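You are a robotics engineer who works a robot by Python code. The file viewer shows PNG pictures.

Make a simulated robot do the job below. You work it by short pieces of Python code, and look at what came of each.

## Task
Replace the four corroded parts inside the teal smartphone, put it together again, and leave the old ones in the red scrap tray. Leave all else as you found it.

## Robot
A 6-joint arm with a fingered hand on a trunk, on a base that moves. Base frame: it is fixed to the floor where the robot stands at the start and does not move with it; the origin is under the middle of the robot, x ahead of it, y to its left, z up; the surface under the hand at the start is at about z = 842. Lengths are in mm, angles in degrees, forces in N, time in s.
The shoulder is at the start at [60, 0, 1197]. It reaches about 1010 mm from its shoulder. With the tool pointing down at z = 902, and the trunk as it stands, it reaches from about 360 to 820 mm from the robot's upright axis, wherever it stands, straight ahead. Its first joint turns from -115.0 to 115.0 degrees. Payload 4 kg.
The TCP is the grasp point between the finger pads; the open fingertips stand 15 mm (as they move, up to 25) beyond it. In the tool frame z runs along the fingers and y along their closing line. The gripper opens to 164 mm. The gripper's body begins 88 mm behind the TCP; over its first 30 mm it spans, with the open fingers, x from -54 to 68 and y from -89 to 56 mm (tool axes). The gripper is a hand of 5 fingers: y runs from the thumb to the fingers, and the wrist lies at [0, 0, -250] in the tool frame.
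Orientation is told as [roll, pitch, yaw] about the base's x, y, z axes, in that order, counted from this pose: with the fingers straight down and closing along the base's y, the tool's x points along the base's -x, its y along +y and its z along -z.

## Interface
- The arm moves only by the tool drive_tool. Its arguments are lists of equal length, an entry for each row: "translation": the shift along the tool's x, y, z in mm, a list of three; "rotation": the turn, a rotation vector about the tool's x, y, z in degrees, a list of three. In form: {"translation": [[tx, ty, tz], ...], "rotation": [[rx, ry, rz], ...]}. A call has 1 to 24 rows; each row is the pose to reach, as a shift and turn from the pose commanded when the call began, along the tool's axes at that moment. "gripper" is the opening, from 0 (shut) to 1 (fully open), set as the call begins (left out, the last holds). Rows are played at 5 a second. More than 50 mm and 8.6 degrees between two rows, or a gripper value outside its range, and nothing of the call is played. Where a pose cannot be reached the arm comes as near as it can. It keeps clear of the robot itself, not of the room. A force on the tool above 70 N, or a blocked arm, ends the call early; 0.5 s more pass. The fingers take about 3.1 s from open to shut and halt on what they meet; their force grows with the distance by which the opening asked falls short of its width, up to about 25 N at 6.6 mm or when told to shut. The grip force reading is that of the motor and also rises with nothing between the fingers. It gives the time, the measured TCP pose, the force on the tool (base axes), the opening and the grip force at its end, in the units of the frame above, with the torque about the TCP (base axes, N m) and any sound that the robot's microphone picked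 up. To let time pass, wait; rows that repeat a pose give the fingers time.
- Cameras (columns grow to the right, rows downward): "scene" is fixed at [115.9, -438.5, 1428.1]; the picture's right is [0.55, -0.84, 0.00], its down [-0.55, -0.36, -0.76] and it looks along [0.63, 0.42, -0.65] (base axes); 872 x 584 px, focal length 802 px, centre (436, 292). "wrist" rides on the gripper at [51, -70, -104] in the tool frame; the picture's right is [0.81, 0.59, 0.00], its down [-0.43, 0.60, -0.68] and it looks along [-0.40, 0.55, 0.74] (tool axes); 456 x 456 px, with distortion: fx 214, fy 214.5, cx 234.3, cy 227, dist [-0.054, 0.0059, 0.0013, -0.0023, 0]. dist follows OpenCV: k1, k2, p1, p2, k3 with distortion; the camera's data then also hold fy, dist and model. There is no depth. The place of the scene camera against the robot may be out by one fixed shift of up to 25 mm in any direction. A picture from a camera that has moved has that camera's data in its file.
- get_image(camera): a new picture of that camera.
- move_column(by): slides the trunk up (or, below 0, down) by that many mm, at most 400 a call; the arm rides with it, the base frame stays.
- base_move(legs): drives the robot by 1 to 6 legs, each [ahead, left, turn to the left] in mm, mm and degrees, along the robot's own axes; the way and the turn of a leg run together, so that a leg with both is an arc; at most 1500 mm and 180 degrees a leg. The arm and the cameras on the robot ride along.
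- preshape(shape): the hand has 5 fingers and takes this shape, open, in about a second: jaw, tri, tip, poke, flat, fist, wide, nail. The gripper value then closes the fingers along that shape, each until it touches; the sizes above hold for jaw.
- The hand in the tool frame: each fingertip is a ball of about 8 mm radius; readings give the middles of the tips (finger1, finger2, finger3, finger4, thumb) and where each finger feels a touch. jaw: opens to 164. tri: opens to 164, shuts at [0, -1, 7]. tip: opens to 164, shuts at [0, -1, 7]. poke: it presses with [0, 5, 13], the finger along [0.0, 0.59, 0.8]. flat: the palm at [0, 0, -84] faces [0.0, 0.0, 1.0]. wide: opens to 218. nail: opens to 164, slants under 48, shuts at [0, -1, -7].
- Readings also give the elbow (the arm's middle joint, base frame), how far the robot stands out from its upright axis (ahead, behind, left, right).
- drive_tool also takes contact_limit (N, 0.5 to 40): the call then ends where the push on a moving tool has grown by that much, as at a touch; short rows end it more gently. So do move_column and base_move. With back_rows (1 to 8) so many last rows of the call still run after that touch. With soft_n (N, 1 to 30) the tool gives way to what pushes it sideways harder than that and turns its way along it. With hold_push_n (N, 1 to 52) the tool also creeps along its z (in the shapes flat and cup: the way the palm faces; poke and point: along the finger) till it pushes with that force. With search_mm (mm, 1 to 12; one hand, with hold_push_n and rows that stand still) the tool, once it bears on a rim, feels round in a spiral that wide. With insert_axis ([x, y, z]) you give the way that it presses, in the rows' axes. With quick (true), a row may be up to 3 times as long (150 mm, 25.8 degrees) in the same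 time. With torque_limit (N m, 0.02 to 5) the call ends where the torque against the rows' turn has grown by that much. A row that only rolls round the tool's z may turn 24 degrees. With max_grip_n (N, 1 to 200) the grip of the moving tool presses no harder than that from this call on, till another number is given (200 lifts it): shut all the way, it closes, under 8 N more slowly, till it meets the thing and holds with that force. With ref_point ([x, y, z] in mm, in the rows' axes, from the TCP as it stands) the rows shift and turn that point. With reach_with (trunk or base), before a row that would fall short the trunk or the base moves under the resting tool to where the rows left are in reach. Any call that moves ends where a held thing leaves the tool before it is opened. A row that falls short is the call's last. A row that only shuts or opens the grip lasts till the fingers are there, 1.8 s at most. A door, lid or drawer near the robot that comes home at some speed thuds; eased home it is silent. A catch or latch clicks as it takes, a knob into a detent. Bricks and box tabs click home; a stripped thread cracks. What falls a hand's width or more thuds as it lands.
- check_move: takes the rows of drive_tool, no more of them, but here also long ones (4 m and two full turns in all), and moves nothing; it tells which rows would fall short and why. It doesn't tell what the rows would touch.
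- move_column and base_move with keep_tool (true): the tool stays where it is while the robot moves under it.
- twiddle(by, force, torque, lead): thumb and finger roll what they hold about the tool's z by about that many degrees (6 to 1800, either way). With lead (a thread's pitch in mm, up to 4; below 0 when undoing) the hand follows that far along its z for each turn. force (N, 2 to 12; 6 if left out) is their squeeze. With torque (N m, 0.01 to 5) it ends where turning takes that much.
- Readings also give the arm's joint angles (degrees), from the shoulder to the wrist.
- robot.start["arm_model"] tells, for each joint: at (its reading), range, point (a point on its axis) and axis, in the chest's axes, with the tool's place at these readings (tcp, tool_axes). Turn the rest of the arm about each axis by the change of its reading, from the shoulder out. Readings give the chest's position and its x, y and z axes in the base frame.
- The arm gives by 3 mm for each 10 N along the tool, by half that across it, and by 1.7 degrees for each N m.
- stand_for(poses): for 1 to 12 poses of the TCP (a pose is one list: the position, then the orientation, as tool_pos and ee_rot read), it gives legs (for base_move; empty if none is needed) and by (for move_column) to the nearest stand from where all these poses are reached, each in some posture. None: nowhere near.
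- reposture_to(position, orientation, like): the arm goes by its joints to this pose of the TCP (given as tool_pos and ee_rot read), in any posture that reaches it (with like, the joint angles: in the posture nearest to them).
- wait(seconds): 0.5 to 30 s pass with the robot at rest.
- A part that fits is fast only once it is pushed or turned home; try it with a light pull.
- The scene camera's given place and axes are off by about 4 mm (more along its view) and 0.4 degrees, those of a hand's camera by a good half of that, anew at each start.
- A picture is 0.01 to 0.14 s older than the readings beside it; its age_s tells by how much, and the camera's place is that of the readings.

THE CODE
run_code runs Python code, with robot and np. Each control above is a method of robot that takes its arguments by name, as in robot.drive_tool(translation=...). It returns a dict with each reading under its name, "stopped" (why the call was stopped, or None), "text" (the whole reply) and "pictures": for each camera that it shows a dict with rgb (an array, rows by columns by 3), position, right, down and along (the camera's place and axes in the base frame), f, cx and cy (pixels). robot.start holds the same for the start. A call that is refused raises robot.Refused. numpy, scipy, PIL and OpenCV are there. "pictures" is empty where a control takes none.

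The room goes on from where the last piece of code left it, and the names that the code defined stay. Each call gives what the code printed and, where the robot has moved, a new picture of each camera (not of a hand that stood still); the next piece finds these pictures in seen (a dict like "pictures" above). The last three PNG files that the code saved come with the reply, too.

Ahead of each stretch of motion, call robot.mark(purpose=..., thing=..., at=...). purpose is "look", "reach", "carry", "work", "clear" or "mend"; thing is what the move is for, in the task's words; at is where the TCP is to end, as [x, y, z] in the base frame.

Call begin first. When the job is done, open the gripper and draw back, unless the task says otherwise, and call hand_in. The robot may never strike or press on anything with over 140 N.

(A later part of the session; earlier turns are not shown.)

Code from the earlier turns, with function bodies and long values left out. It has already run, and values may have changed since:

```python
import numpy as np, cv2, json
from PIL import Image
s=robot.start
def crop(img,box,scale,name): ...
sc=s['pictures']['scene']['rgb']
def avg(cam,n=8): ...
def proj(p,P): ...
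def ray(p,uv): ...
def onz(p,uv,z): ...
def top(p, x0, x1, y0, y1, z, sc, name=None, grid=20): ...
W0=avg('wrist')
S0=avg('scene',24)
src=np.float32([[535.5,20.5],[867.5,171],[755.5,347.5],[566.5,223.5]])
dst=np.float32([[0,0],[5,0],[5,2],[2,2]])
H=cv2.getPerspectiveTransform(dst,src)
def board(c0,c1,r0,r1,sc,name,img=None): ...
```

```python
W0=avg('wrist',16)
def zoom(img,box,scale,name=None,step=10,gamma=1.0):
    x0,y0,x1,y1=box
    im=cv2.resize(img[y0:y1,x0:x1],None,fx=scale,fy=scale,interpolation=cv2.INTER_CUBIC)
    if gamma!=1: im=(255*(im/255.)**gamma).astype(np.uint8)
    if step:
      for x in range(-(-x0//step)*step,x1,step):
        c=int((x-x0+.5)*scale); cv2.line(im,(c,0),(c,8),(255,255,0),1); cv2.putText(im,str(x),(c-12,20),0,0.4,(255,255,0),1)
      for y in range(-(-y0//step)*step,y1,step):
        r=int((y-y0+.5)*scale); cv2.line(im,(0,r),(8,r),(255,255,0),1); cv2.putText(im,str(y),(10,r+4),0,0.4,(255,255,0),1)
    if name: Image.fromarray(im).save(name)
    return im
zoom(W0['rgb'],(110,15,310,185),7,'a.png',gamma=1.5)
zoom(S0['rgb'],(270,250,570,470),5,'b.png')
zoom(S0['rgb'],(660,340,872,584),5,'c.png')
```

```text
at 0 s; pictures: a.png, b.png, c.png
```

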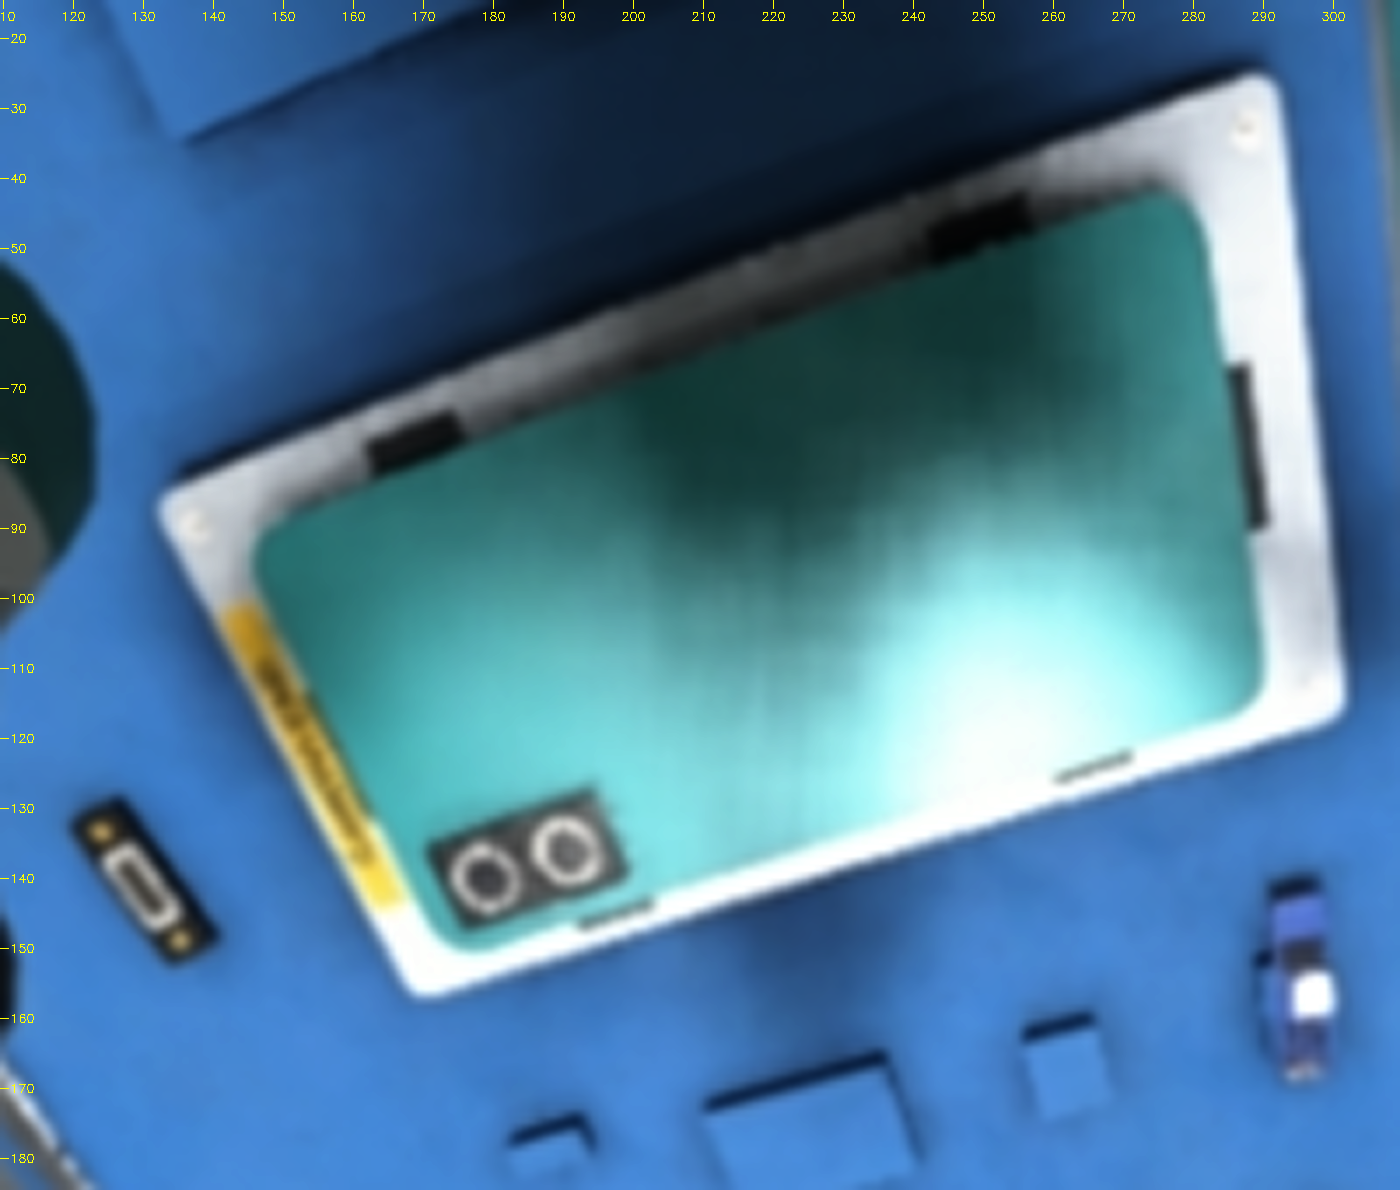

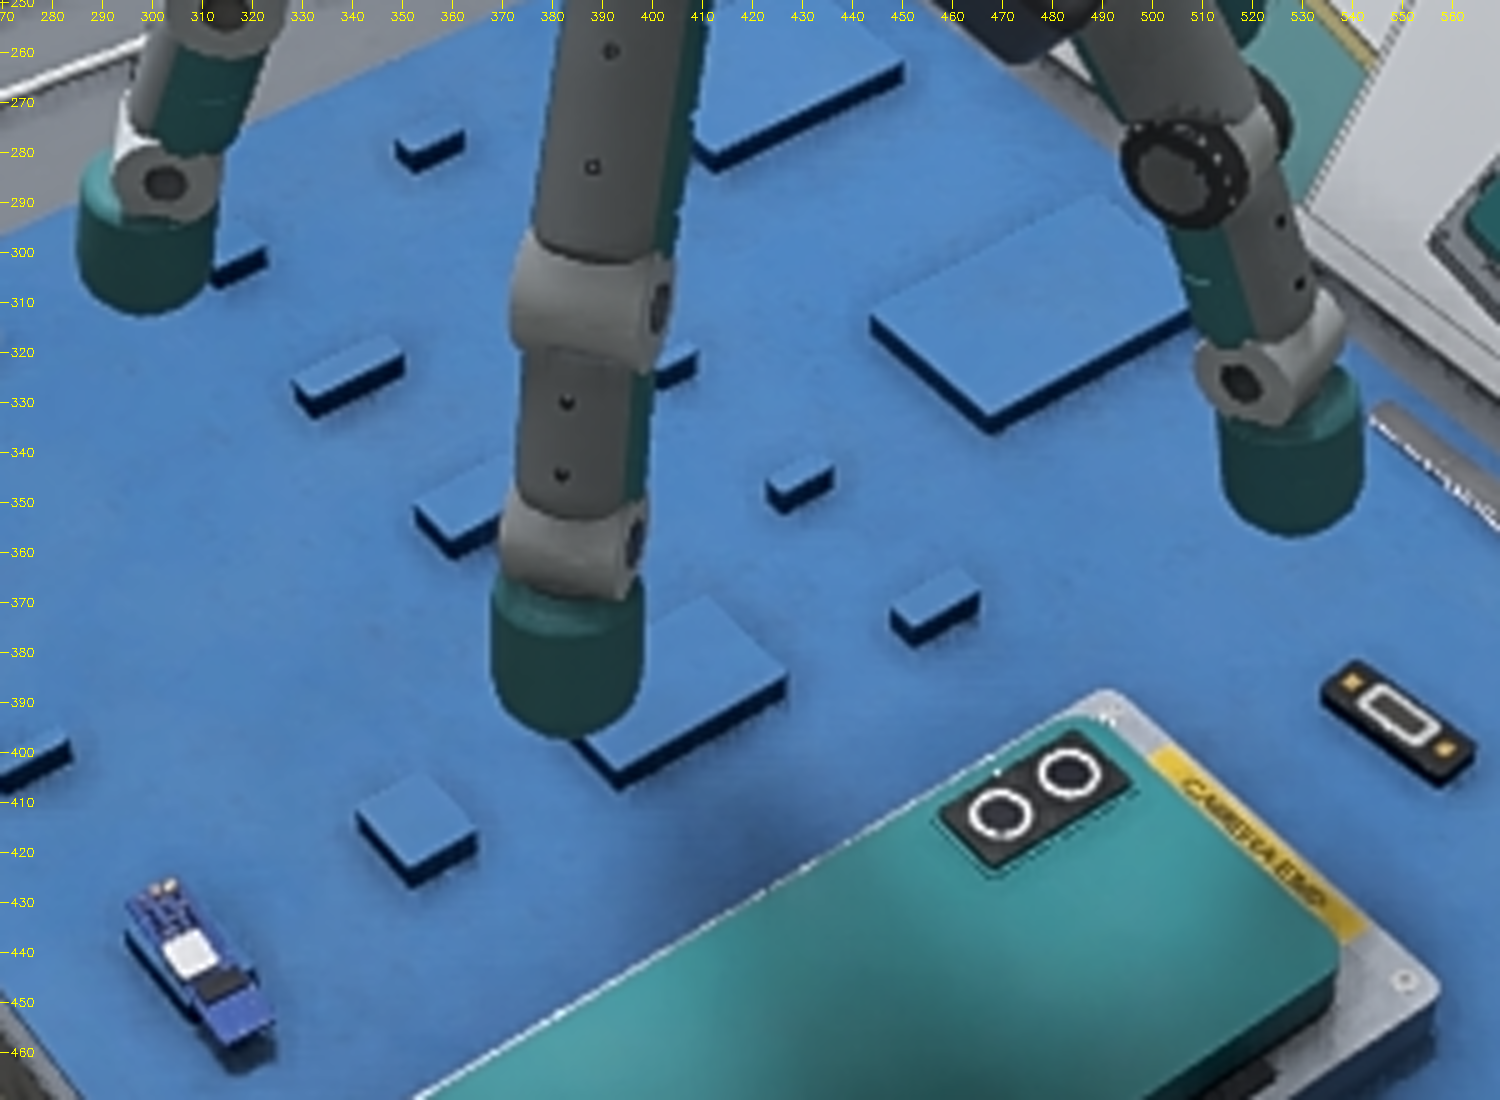

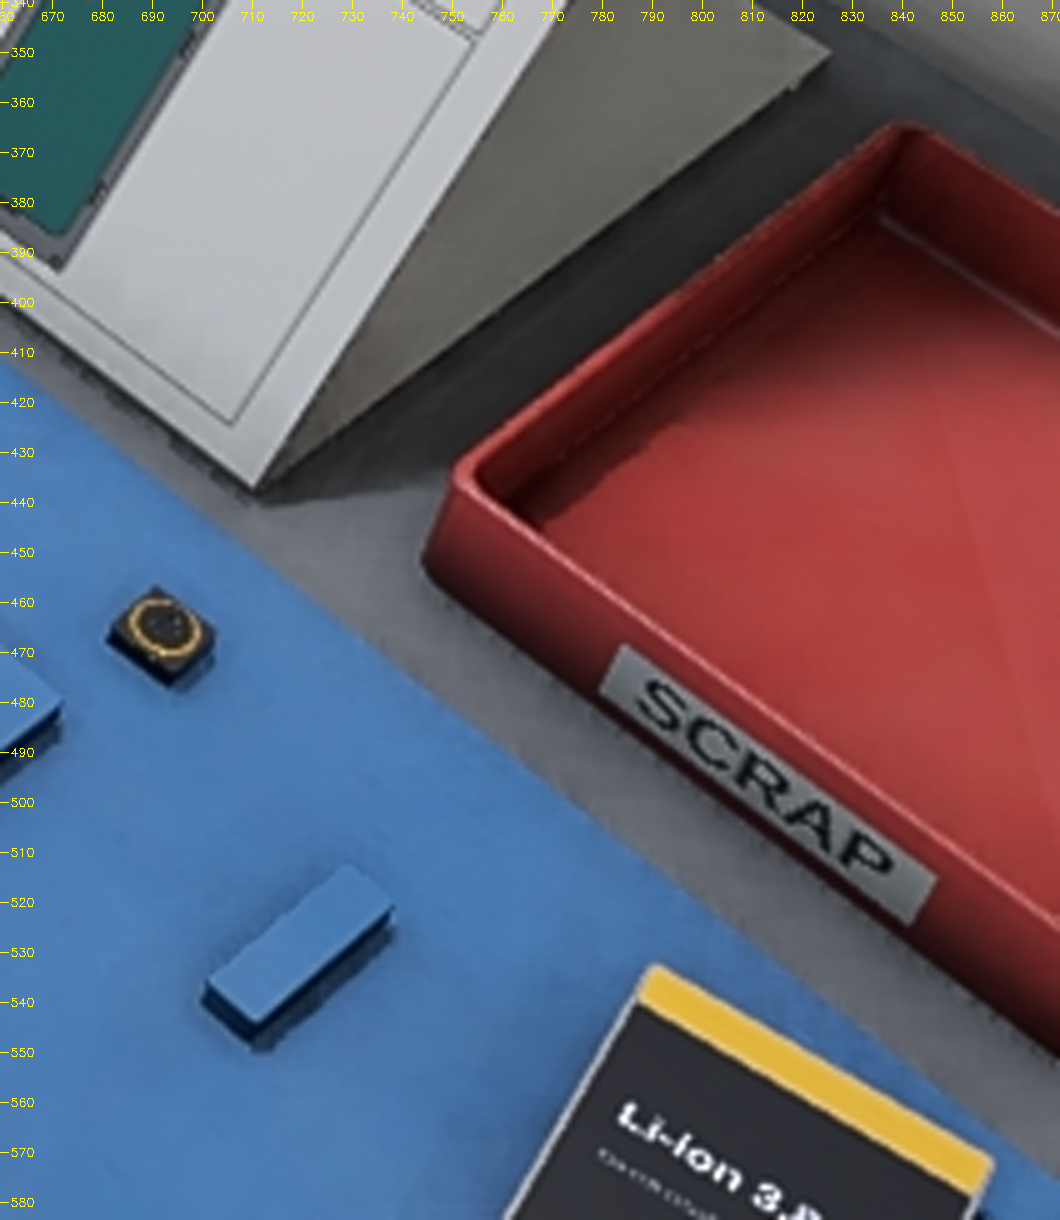

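```python
from scipy.optimize import least_squares
from scipy.spatial.transform import Rotation as Rot
A=np.radians(-18.5)
RT=np.array([[np.cos(A),-np.sin(A),0],[np.sin(A),np.cos(A),0],[0,0,1]])  # table->base
def B(p): return np.asarray(p,float)@RT.T
def T(p): return np.asarray(p,float)@RT
def Rtool(rpy): return Rot.from_euler('xyz',rpy,degrees=True).as_matrix()@np.diag([-1.,1,-1])
def corr(p,dp,dr,local=False):
    q=dict(p); M=np.stack([p['right'],p['down'],p['along']],1).astype(float)
    U,_,Vt=np.linalg.svd(M); M=U@Vt
    M2=M@Rot.from_rotvec(np.radians(dr)).as_matrix()
    q['position']=np.array(p['position'])+(M@dp if local else dp); q['right'],q['down'],q['along']=M2.T
    return q
sp={'l1':(483.5,404.1),'l2':(469.5,412.3),'sTR':(550.5,445.3),'sBR':(390.2,553.5),'gL':(539.9,385.7),'gR':(558.5,399.3),'wsq':(307.5,440.5),'ring':(692.3,464.9),'yL':(502.7,398.7),'yR':(542.7,435.7)}
wp={'l1':(178.9,139.9),'l2':(190.5,135.9),'sTR':(137.4,89.5),'sBR':(287.5,32.6),'gL':(135.2,148.8),'gR':(123.9,133.2),'wsq':(296.9,156.5),'ring':(22.6,30.5),'yL':(163.5,144.6),'yR':(141.1,101.5)}
R0=Rtool(s['ee_rot']); tips=np.array(s['tool_pos'])+np.array(s['fingertips'])@R0.T
tp={1:(298.7,298.5),0:(382.9,381.6),4:(527.7,342)}
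print(proj(S0,tips))
names=list(sp)
def res(x):
    S=corr(S0,x[:3],x[3:6]); W=corr(W0,x[6:9],x[9:12],True); P=x[12:].reshape(-1,3); r=[]
    for n,p in zip(names,P):
        r+=list((proj(S,p)-sp[n])/.3)+list((proj(W,p)-wp[n])/.3)
    for i in tp: r+=list((proj(S,tips[i])-tp[i])/1.5)
    r+=list(x[:3]/12)+list(x[3:6]/.3)+list(x[6:9]/1.5)+list(x[9:12]/.2)
    r+=[(P[0,2]-P[1,2])/.1,(P[2,2]-P[3,2])/.1,(P[4,2]-P[5,2])/.1,(P[8,2]-P[9,2])/.1,(P[2,2]-P[8,2])/.5]
    return np.array(r)
x0=np.r_[np.zeros(12),np.array([onz(W0,wp[n],850) for n in names]).ravel()]
o=least_squares(res,x0); print(o.cost,o.x[:12].round(2))
for n,p in zip(names,o.x[12:].reshape(-1,3)): print(n,p.round(1),T(p).round(1))
print(o.fun.round(1))
SC=o.x[:6].copy(); WC=o.x[6:12].copy()
```

```text
[[370.90664543 366.28145319]
 [288.90215373 288.19628872]
 [373.50012508 219.29156107]
 [496.42936978 239.58804159]
 [511.72143261 329.41280149]]
9.791933602835794 [ 3.89e+00  1.50e+01 -1.14e+00  2.10e-01  1.70e-01  1.00e-02  3.58e+00
 -3.80e-01  1.24e+00  8.00e-02  2.70e-01  3.00e-02]
l1 [ 554.4 -191.6  871.6] [586.6  -5.8 871.6]
l2 [ 539.  -186.2  871.6] [570.3  -5.6 871.6]
sTR [ 556.9 -260.5  856.9] [610.8 -70.4 856.9]
sBR [ 391.  -203.7  856.9] [435.4 -69.1 856.9]
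gL [ 622.4 -216.3  849.4] [658.9  -7.6 849.4]
gR [ 616.6 -239.4  849.4] [660.7 -31.3 849.4]
wsq [442.7 -74.7 855.7] [443.5  69.6 855.7]
ring [ 611.9 -373.1  849.5] [ 698.6 -159.6  849.5]
yL [ 581.9 -197.2  856.8] [614.4  -2.4 856.8]
yR [ 563.2 -249.6  856.8] [613.3 -58.  856.8]
[-0.4 -0.1 -0.5 -0.3  0.2  0.2  0.2  0.2  0.2  0.4  0.   0.4  0.3 -0.
  0.4  0.1  0.   0.1  0.   0.1  0.1 -0.2  0.2 -0.2 -0.3 -0.2 -0.3 -0.5
 -0.3  0.4 -0.5  0.3 -0.  -0.2  0.  -0.2  0.7 -0.5  1.  -0.4 -0.4  1.1
  0.1 -0.7 -1.5  0.3  0.3  1.2 -0.1  0.7  0.6  0.   2.4 -0.3  0.8  0.4
  1.4  0.2 -0.   0.   0.   0.   0.3]
at 0 s; pictures: none, as the robot has not moved
```

```python
def cS(p): return corr(p,SC[:3],SC[3:6])
def cW(p): return corr(p,WC[:3],WC[3:6],True)
def topT(p,u0,u1,v0,v1,z,sc,name=None,grid=10,gamma=1.0,dots=True):
    us=u1-(np.arange(int((u1-u0)*sc))+.5)/sc; vs=v1-(np.arange(int((v1-v0)*sc))+.5)/sc
    U,V=np.meshgrid(us,vs,indexing='ij'); P=B(np.stack([U,V,np.full_like(U,z)],-1))
    uv=proj(p,P).astype(np.float32)
    im=cv2.remap(p['rgb'],uv[...,0],uv[...,1],cv2.INTER_CUBIC)
    if gamma!=1: im=(255*(im/255.)**gamma).astype(np.uint8)
    if grid:
        for x in np.arange(np.ceil(u0/grid)*grid,u1,grid):
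            r=int((u1-x)*sc); cv2.line(im,(0,r),(8,r),(255,255,0),1); cv2.putText(im,str(int(x)),(10,r+4),0,0.4,(255,255,0),1)
            if dots:
              for y in np.arange(np.ceil(v0/grid)*grid,v1,grid): cv2.circle(im,(int((v1-y)*sc),r),1,(255,0,255),-1)
        for y in np.arange(np.ceil(v0/grid)*grid,v1,grid):
            c=int((v1-y)*sc); cv2.line(im,(c,0),(c,8),(255,255,0),1); cv2.putText(im,str(int(y)),(c-14,20),0,0.4,(255,255,0),1)
    if name: Image.fromarray(im).save(name)
    return im
def save(ims,name,axis=1): Image.fromarray(np.concatenate(ims,axis)).save(name)
topT(cS(S0),400,900,-360,300,847,2.3,'a.png',grid=20)
save([topT(cS(S0),420,630,-85,30,870.5,5.5),topT(cW(W0),420,630,-85,30,870.5,5.5)],'b.png')
```

```text
at 0 s; pictures: a.png, b.png
```

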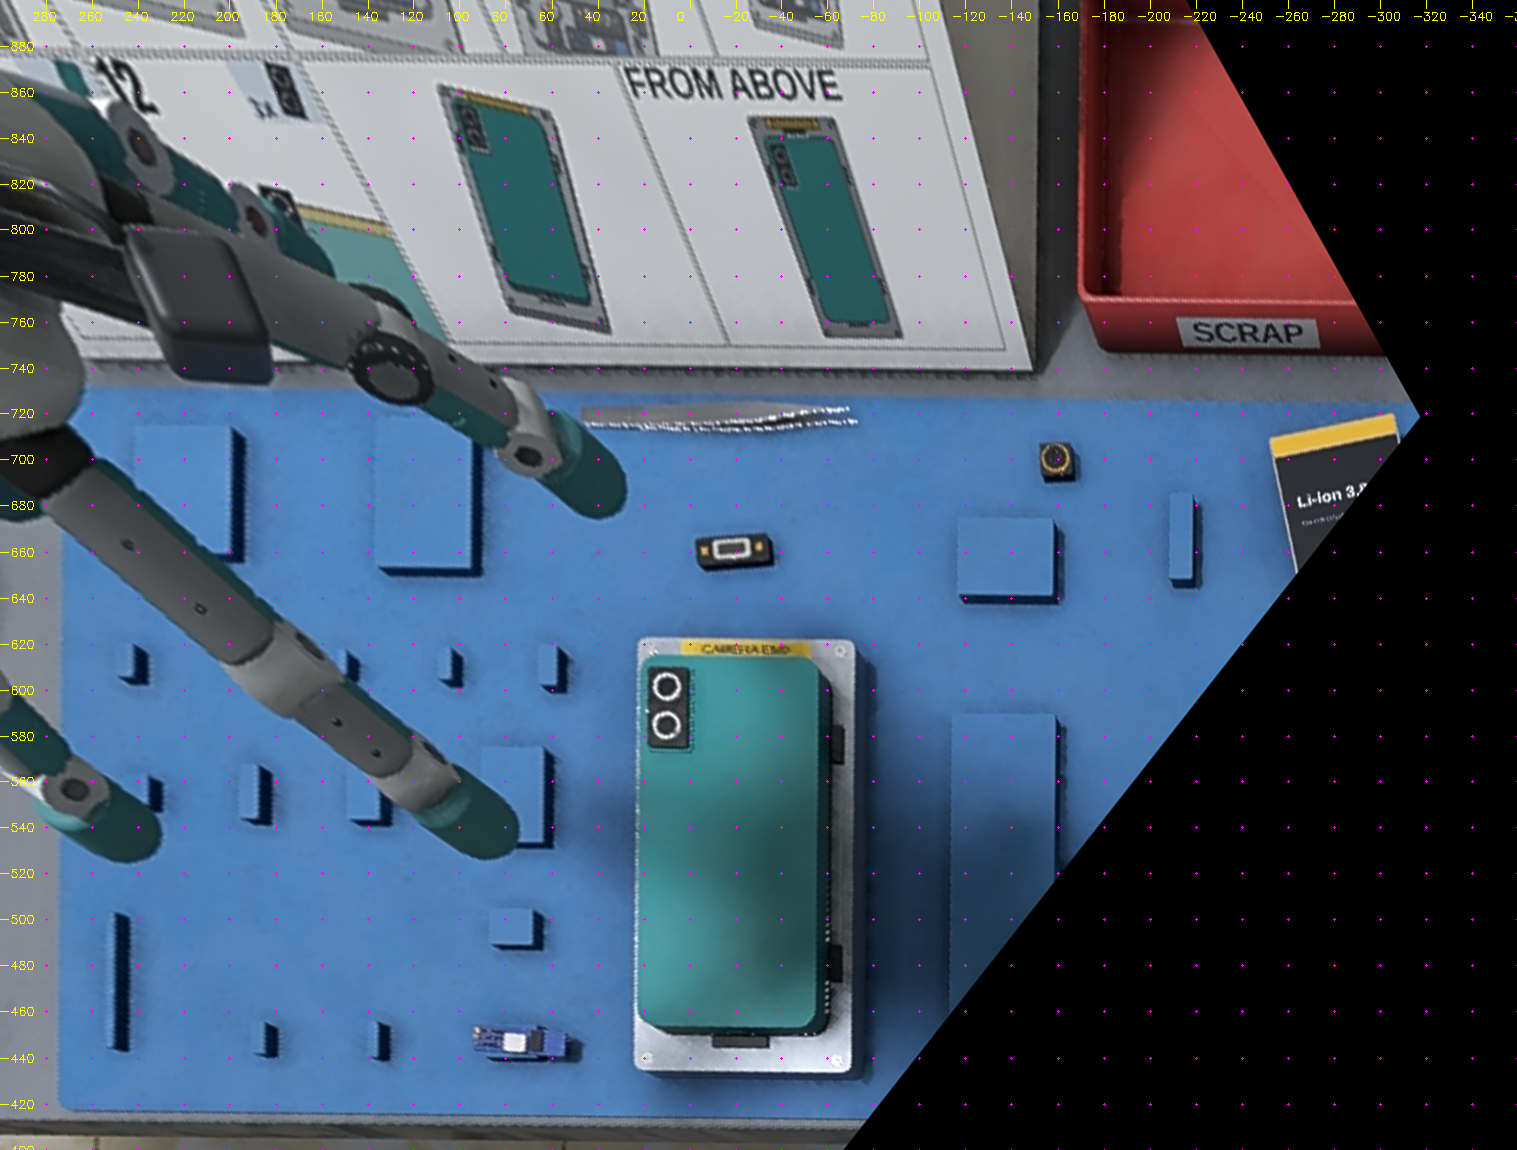

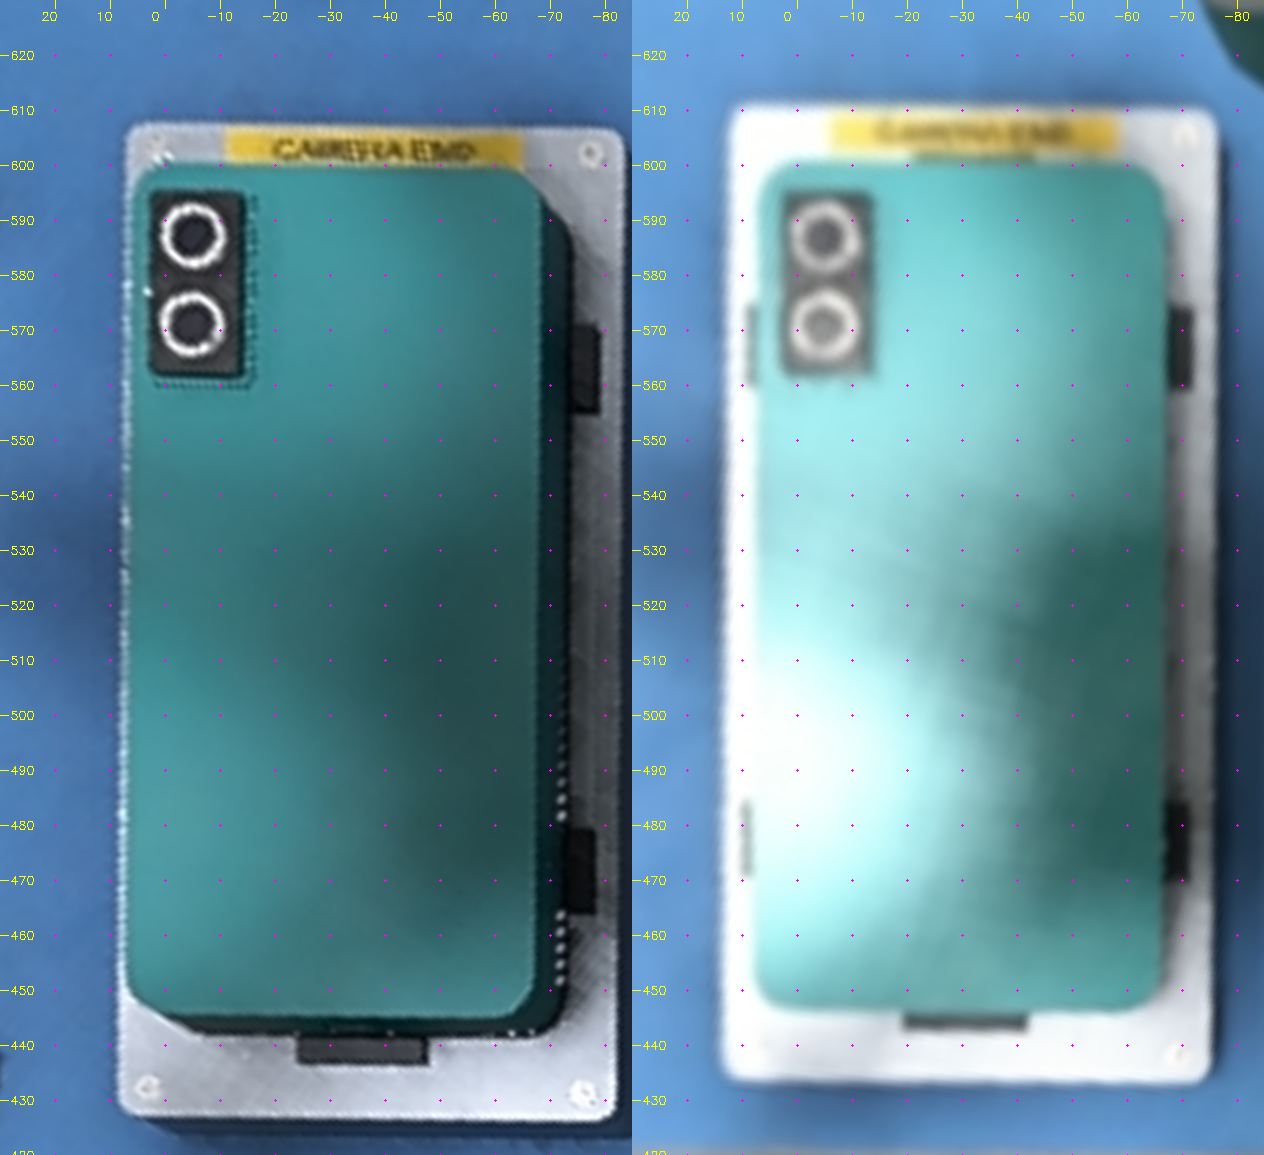

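```python
AD=-18.95; A=np.radians(AD)
RT=np.array([[np.cos(A),-np.sin(A),0],[np.sin(A),np.cos(A),0],[0,0,1]])
last=s; LOG=[]
def show(r,full=False):
    global last; last=r; LOG.append({k:v for k,v in r.items() if k!='pictures'})
    e=r['ee_rot']
    print('t',r['time'],'T',T(r['tool_pos']).round(2),'rot',e[0],e[1],round(e[2]-AD,2),'F',T(r['force']).round(1),'M',T(r['moment']).round(2),'w',r['width'],'g',r['grasp_force'],'stop',r['stopped'])
    ex={k:v for k,v in r.items() if k not in s and k not in('text','pictures')}
    if ex: print('   ',ex)
    if full: print(r['text'])
    return r
def cur(): return T(last['tool_pos'])
def RY(yaw,roll=0,pitch=0): return RT@Rot.from_euler('xyz',[0,0,0]).as_matrix()@Rot.from_rotvec(np.radians([roll,pitch,0])).as_matrix()@Rtool([0,0,yaw])
def plan(wps,R1=None,speed=200,blend=25,rs=(0.0,1.0),n=None,hold=0):
    p0=cur(); R0=Rtool(last['ee_rot']); R1=R0 if R1 is None else R1
    P=[p0]+[np.array(w,float) for w in wps]
    pts=[P[0]]
    for i in range(1,len(P)-1):
        a,b,c=P[i-1],P[i],P[i+1]; la=np.linalg.norm(b-a); lc=np.linalg.norm(c-b)
        bl=blend[i-1] if hasattr(blend,'__len__') else blend
        q0=b+(a-b)/la*min(bl,la*.5); q1=b+(c-b)/lc*min(bl,lc*.5)
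        for t in np.linspace(0,1,12): pts.append((1-t)**2*q0+2*t*(1-t)*b+t*t*q1)
    pts.append(P[-1]); pts=np.array(pts)
    d=np.r_[0,np.cumsum(np.linalg.norm(np.diff(pts,axis=0),axis=1)+1e-9)]; L=d[-1]
    rv=Rot.from_matrix(R0.T@R1).as_rotvec(degrees=True); ang=np.linalg.norm(rv)
    nn=n or 1
    while True:
        t=np.arange(1,nn+1)/nn; a=0.3
        f=np.where(t<a,t*t/(2*a),np.where(t>1-a,1-a-(1-t)**2/(2*a),t-a/2))/(1-a)
        Q=np.stack([np.interp(f*L,d,pts[:,k]) for k in range(3)],1)
        g=np.clip((f-rs[0])/(rs[1]-rs[0]),0,1)
        st=np.linalg.norm(np.diff(np.r_[[p0],Q],axis=0),axis=1).max(); sa=(np.diff(np.r_[0,g])*ang).max()
        if st<=min(speed/5,49) and sa<=8.4: break
        nn+=1
    tr=(B(Q)-B(p0))@R0; ro=g[:,None]*rv
    tr=np.r_[tr,np.repeat(tr[-1:],hold,0)]; ro=np.r_[ro,np.repeat(ro[-1:],hold,0)]
    return tr,ro
def go(wps,R1=None,w=None,speed=200,blend=25,rs=(0,1),n=None,hold=0,full=False,**kw):
    tr,ro=plan(wps,R1,speed,blend,rs,n,hold)
    assert len(tr)<=24,len(tr)
    if w is not None: kw['gripper']=w/164
    return show(robot.drive_tool(translation=tr.round(3).tolist(),rotation=ro.round(3).tolist(),**kw),full)
def rel(ds,w=None,rot=None,full=False,**kw):
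    R0=Rtool(last['ee_rot']); tr=B(np.array(ds,float))@R0
    ro=np.zeros_like(tr) if rot is None else B(np.array(rot,float))@R0
    if w is not None: kw['gripper']=w/164
    return show(robot.drive_tool(translation=tr.round(3).tolist(),rotation=ro.round(3).tolist(),**kw),full)
def mark(p,t,at): robot.mark(purpose=p,thing=t,at=B(at).round(1).tolist())
VIEWS={}
def snap(name,n=6):
    S=avg('scene',n); W=avg('wrist',n); VIEWS[name]=(S,W,{k:v for k,v in last.items() if k!='pictures'}); return cS(S),cW(W)
VIEWS['0']=(S0,W0,{k:v for k,v in s.items() if k!='pictures'})
mark('reach','back cover of the teal smartphone',[523.4,-26,925])
show(robot.preshape(shape='nail'),True)
go([[523.4,-26,925]],RY(0),w=100,full=True)
S,W=snap('1')
save([topT(S,420,630,-85,30,870.5,5.5),topT(W,420,630,-85,30,870.5,5.5)],'b.png')
```

```text
t 0.9 T [ 519.93    3.22 1041.5 ] rot 0.0 0.1 18.95 F [-0.2 -0.2 -0.3] M [ 0.   -0.01  0.02] w 164.0 g 0.0 stop None
time: 0.9
tool_pos: [492.8, -165.8, 1041.5]
ee_rot: [0.0, 0.1, 0.0]
force: [-0.2, -0.1, -0.3]
moment: [0.0, -0.01, 0.02]
width: 164.0
grasp_force: 0.0
shape: nail
fingertips: [[110.4, -36.1, -9.8], [53.4, 72.8, 6.7], [-53.6, 73.2, 7.0], [-110.8, -36.4, -9.7], [0.3, -89.7, 6.7]]
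joint angles: [20.9, 15.3, 0.0, 115.5, -0.1, 49.3, -110.9]
elbow: [182.2, -48.7, 1526.5]
trunk travel left (down, up): [-725.0, 265.0]
robot x, y, heading: [0.2, -0.7, -0.2]
stands out: [617.0, 308.0, 308.0, 308.0]
chest position: [0.1, 1.5, 1196.7]
chest axes: [[1.0, 0.0, -0.0011], [0.0, 1.0, -0.0003], [0.0011, 0.0003, 1.0]]
t 3.1 T [522.99 -26.92 926.6 ] rot -0.1 0.1 -0.15 F [ 0.  -0.6  0.2] M [ 0.   -0.01 -0.02] w 99.1 g 0.0 stop None
    {"joints allow a turn about the tool's z of": [260.0, -70.0]}
time: 3.1
tool_pos: [485.9, -195.3, 926.6]
ee_rot: [-0.1, 0.1, -19.1]
force: [-0.2, -0.6, 0.2]
moment: [0.0, -0.01, -0.02]
width: 99.1
grasp_force: 0.0
shape: nail
fingertips: [[111.6, -36.2, -9.4], [34.2, 47.3, 8.0], [-35.0, 46.4, 6.8], [-112.7, -37.5, -11.2], [-0.8, -58.6, 7.1]]
joint angles: [24.7, 28.9, 0.0, 116.2, 0.0, 35.0, -95.5]
elbow: [241.7, -85.3, 1487.6]
joints allow a turn about the tool's z of: [260.0, -70.0]
trunk travel left (down, up): [-725.0, 265.0]
robot x, y, heading: [0.2, -0.7, -0.2]
stands out: [595.0, 308.0, 308.0, 308.0]
chest position: [0.3, 1.3, 1196.7]
chest axes: [[1.0, 0.0, -0.0013], [0.0, 1.0, -0.0001], [0.0013, 0.0001, 1.0]]
at 3 s; pictures: scene, wrist, b.png
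```

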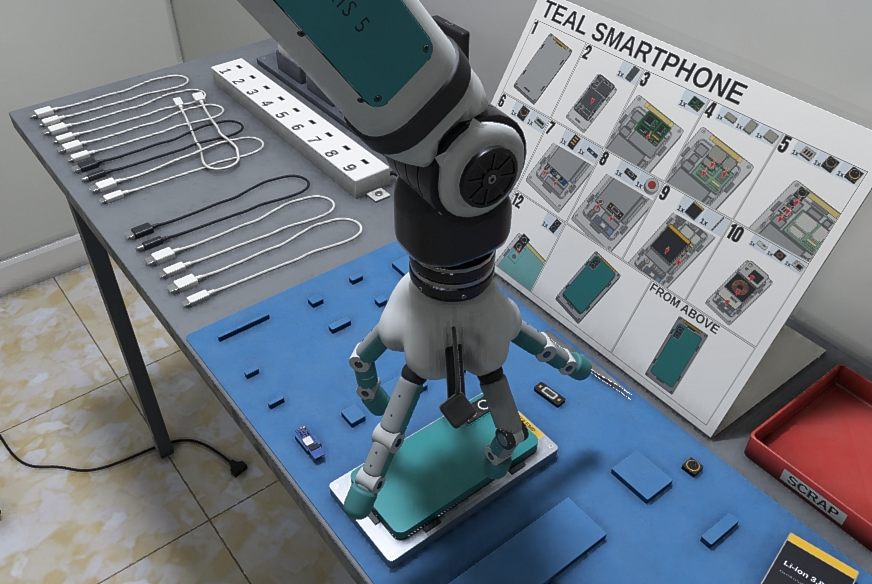

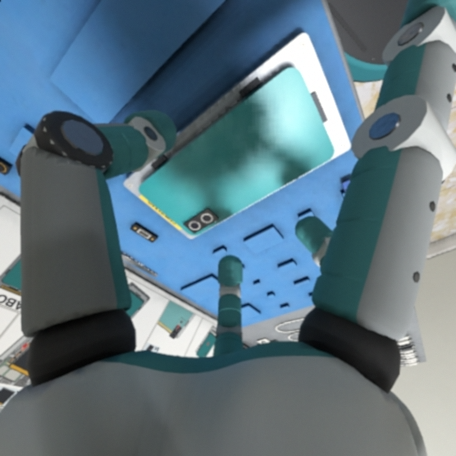

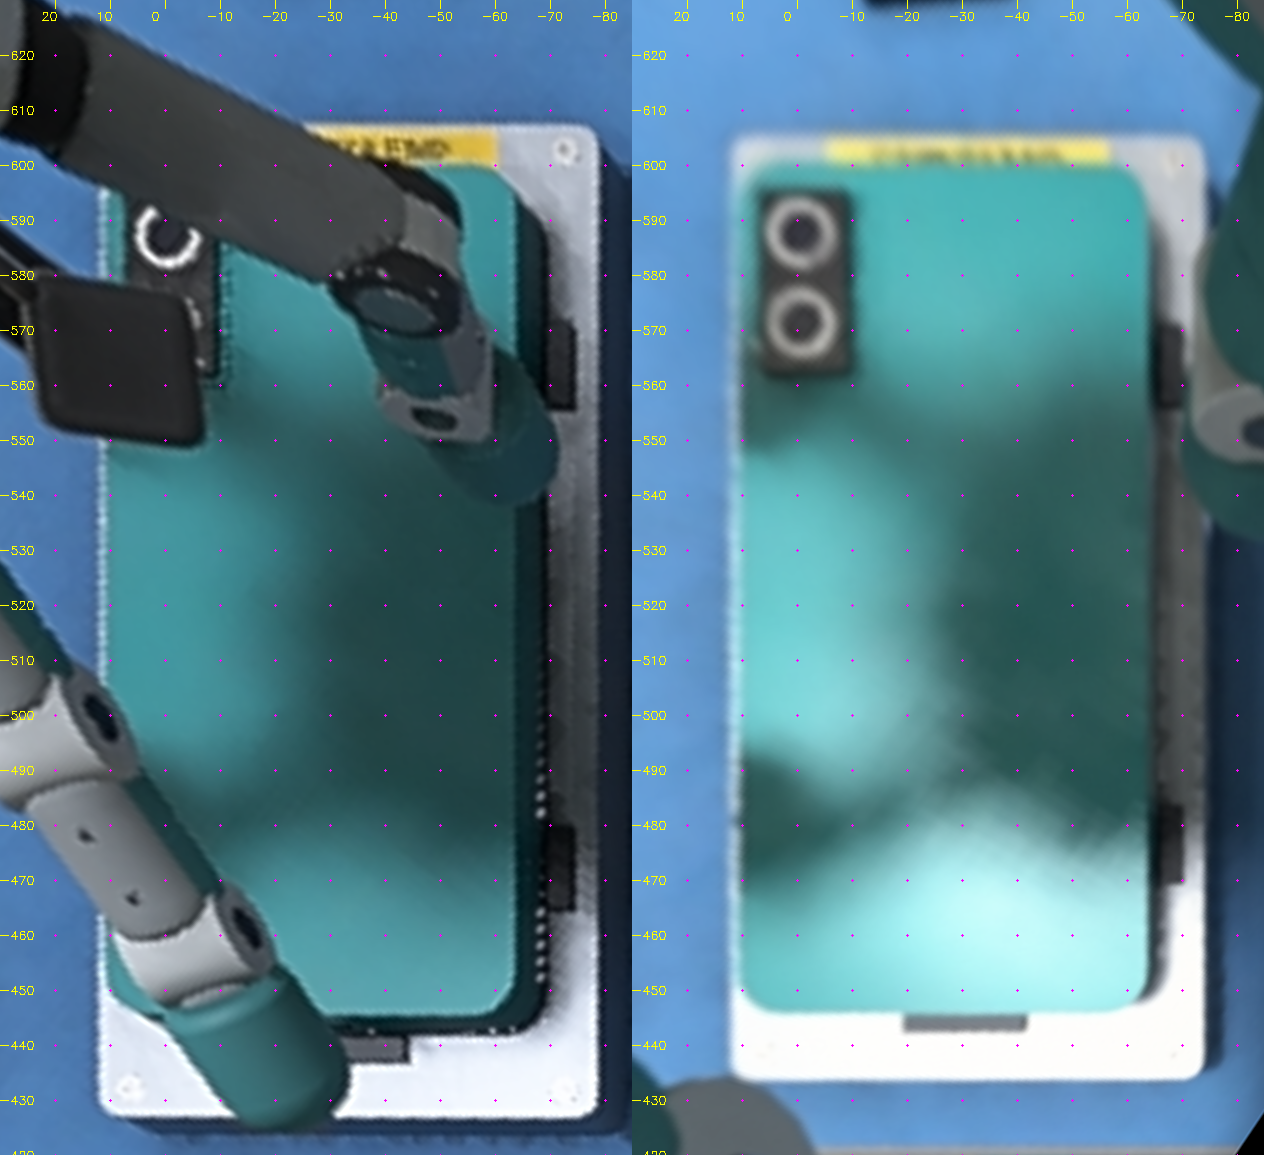

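```python
mark('reach','back cover of the teal smartphone',[523.4,-21.6,874.5])
go([[523.4,-21.6,890]],RY(0),speed=120)
go([[523.4,-21.6,874.3]],RY(0),speed=25,contact_limit=4)
r=rel([[0,0,0]]*4,w=0,max_grip_n=18,full=True)
```

```text
t 4.0 T [522.21 -21.27 890.  ] rot 0.0 -0.3 0.35 F [-0.4 -0.   0. ] M [ 0.01 -0.02  0.02] w 99.5 g 0.1 stop None
    {"joints allow a turn about the tool's z of": [260.0, -70.0]}
t 5.5 T [524.04 -21.38 873.  ] rot 0.2 0.2 -0.05 F [-0.6  0.3 -0.6] M [ 0.   -0.04 -0.02] w 99.5 g 0.0 stop None
    {"joints allow a turn about the tool's z of": [260.0, -70.0]}
t 7.8 T [524.54 -20.36 877.4 ] rot 1.0 0.0 -0.25 F [-0.6  3.1  9.8] M [ 0.44  0.04 -0.01] w 68.2 g 17.8 stop None
    {'mean force': [0.26, 1.47, 3.6], 'touch': [None, [25.2, 34.3, 13.1], [-23.6, 34.6, 12.3], None, [0.0, -42.7, 11.8]], "joints allow a turn about the tool's z of": [260.0, -70.0]}
time: 7.8
tool_pos: [489.5, -189.6, 877.4]
ee_rot: [1.0, 0.0, -19.2]
force: [0.4, 3.1, 9.8]
mean force: [0.26, 1.47, 3.6]
moment: [0.43, -0.11, -0.01]
width: 68.2
grasp_force: 17.8
shape: nail
fingertips: [[100.2, -31.7, 0.4], [24.4, 37.0, 6.1], [-22.6, 37.1, 6.6], [-95.0, -31.4, 2.3], [0.5, -39.6, 3.1]]
touch: [-, [25.2, 34.3, 13.1], [-23.6, 34.6, 12.3], -, [0.0, -42.7, 11.8]]
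joint angles: [24.4, 35.6, 0.0, 115.0, 2.0, 29.5, -97.1]
elbow: [275.4, -96.6, 1459.9]
joints allow a turn about the tool's z of: [260.0, -70.0]
trunk travel left (down, up): [-725.0, 265.0]
robot x, y, heading: [0.2, -0.7, -0.2]
stands out: [581.0, 308.0, 308.0, 308.0]
chest position: [-0.2, 1.8, 1196.7]
chest axes: [[1.0, 0.0, -0.0008], [0.0, 1.0, -0.0005], [0.0008, 0.0005, 1.0]]
at 8 s; pictures: scene, wrist
```

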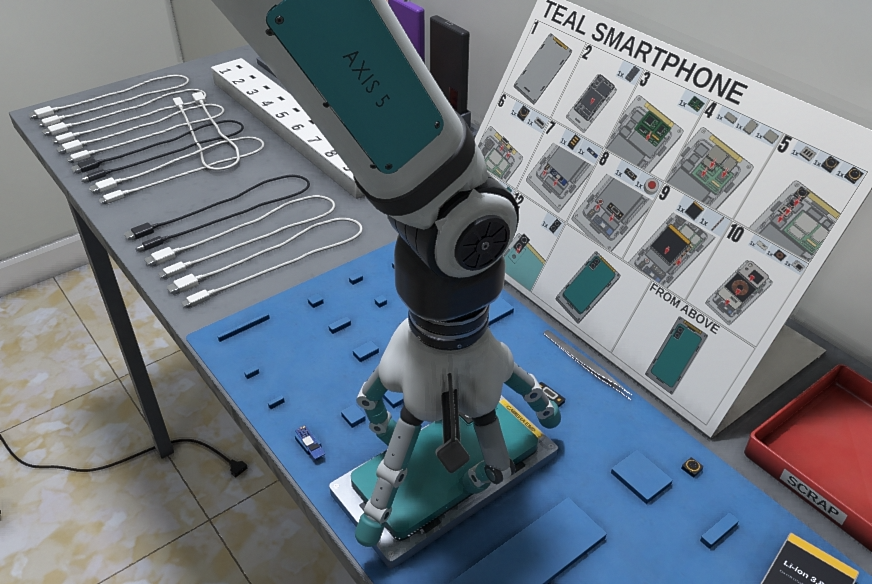

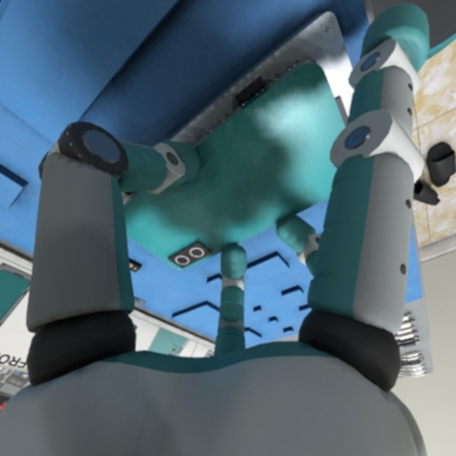

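```python
S,W=snap('2')
zoom(S['rgb'],(330,370,580,570),6,'a.png',gamma=0.7)
zoom(W['rgb'],(100,80,340,300),5,'b.png',gamma=0.7)
Rt=Rtool(last['ee_rot']); P=np.array(last['tool_pos'])
for f,t in zip(last['fingertips'],last['touch']):
    a=P+Rt@np.array(f); print(T(a).round(1),proj(S,a).round(1),proj(W,a).round(1), None if t is None else T(P+Rt@np.array(t)).round(1))
```

```text
[424.2 -51.6 876.4] [366.6 535.2] [385.4  48.7] None
[500.3  16.8 871.9] [395.1 437.1] [288.7 227.4] [499.5  14.3 864.9]
[547.3  16.7 871.4] [437.4 412.4] [234.6 253. ] [548.3  14.3 865.7]
[619.4 -52.1 874.6] [548.5 419. ] [101.5 246. ] None
[523.9 -59.9 873.6] [471.7 479.5] [186.1 165.9] [524.4 -62.8 864.9]
at 8 s; pictures: a.png, b.png
```

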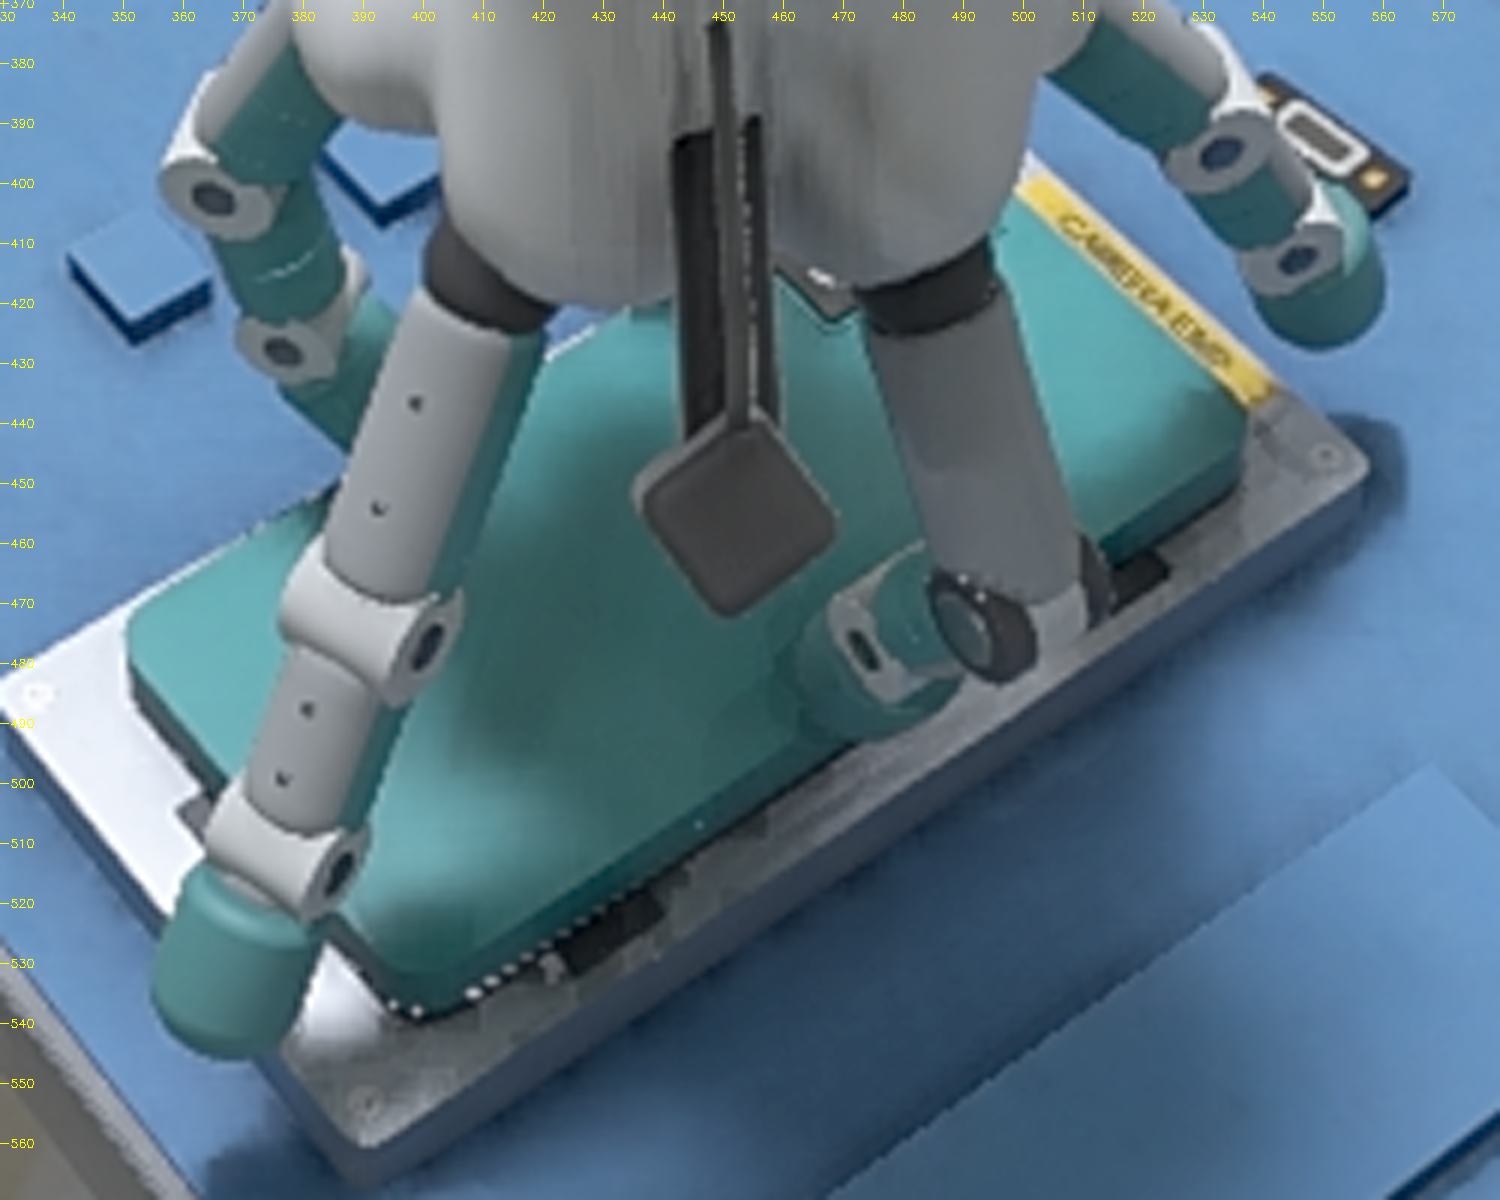

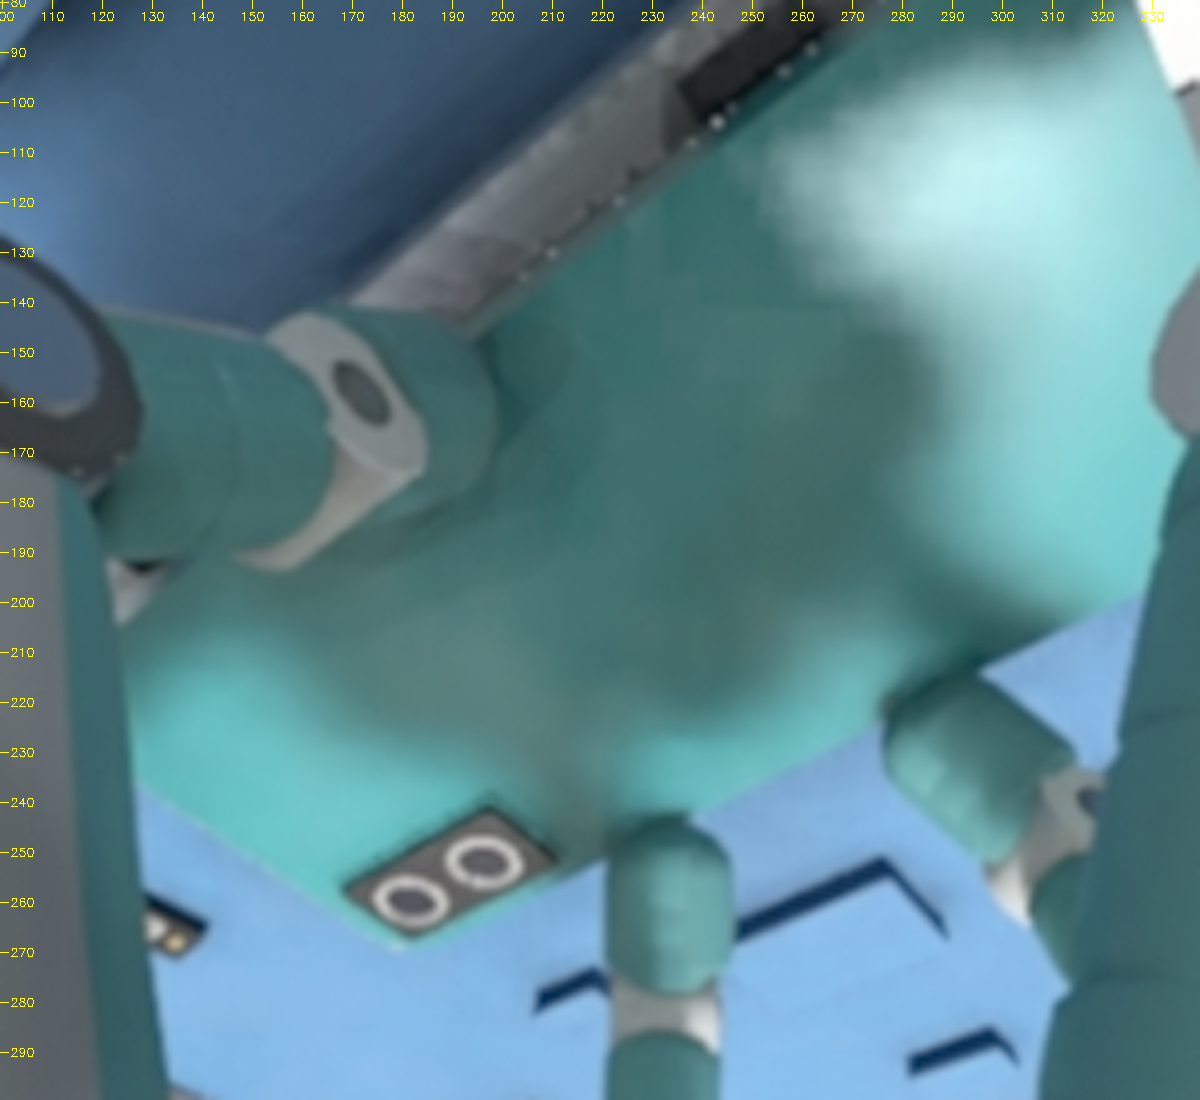

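```python
zoom(VIEWS['1'][1]['rgb'],(110,20,360,260),5,'a.png',gamma=1.3)
zoom(VIEWS['2'][1]['rgb'],(220,0,380,160),7,'b.png',gamma=1.3)
```

```text
at 8 s; pictures: a.png, b.png
```

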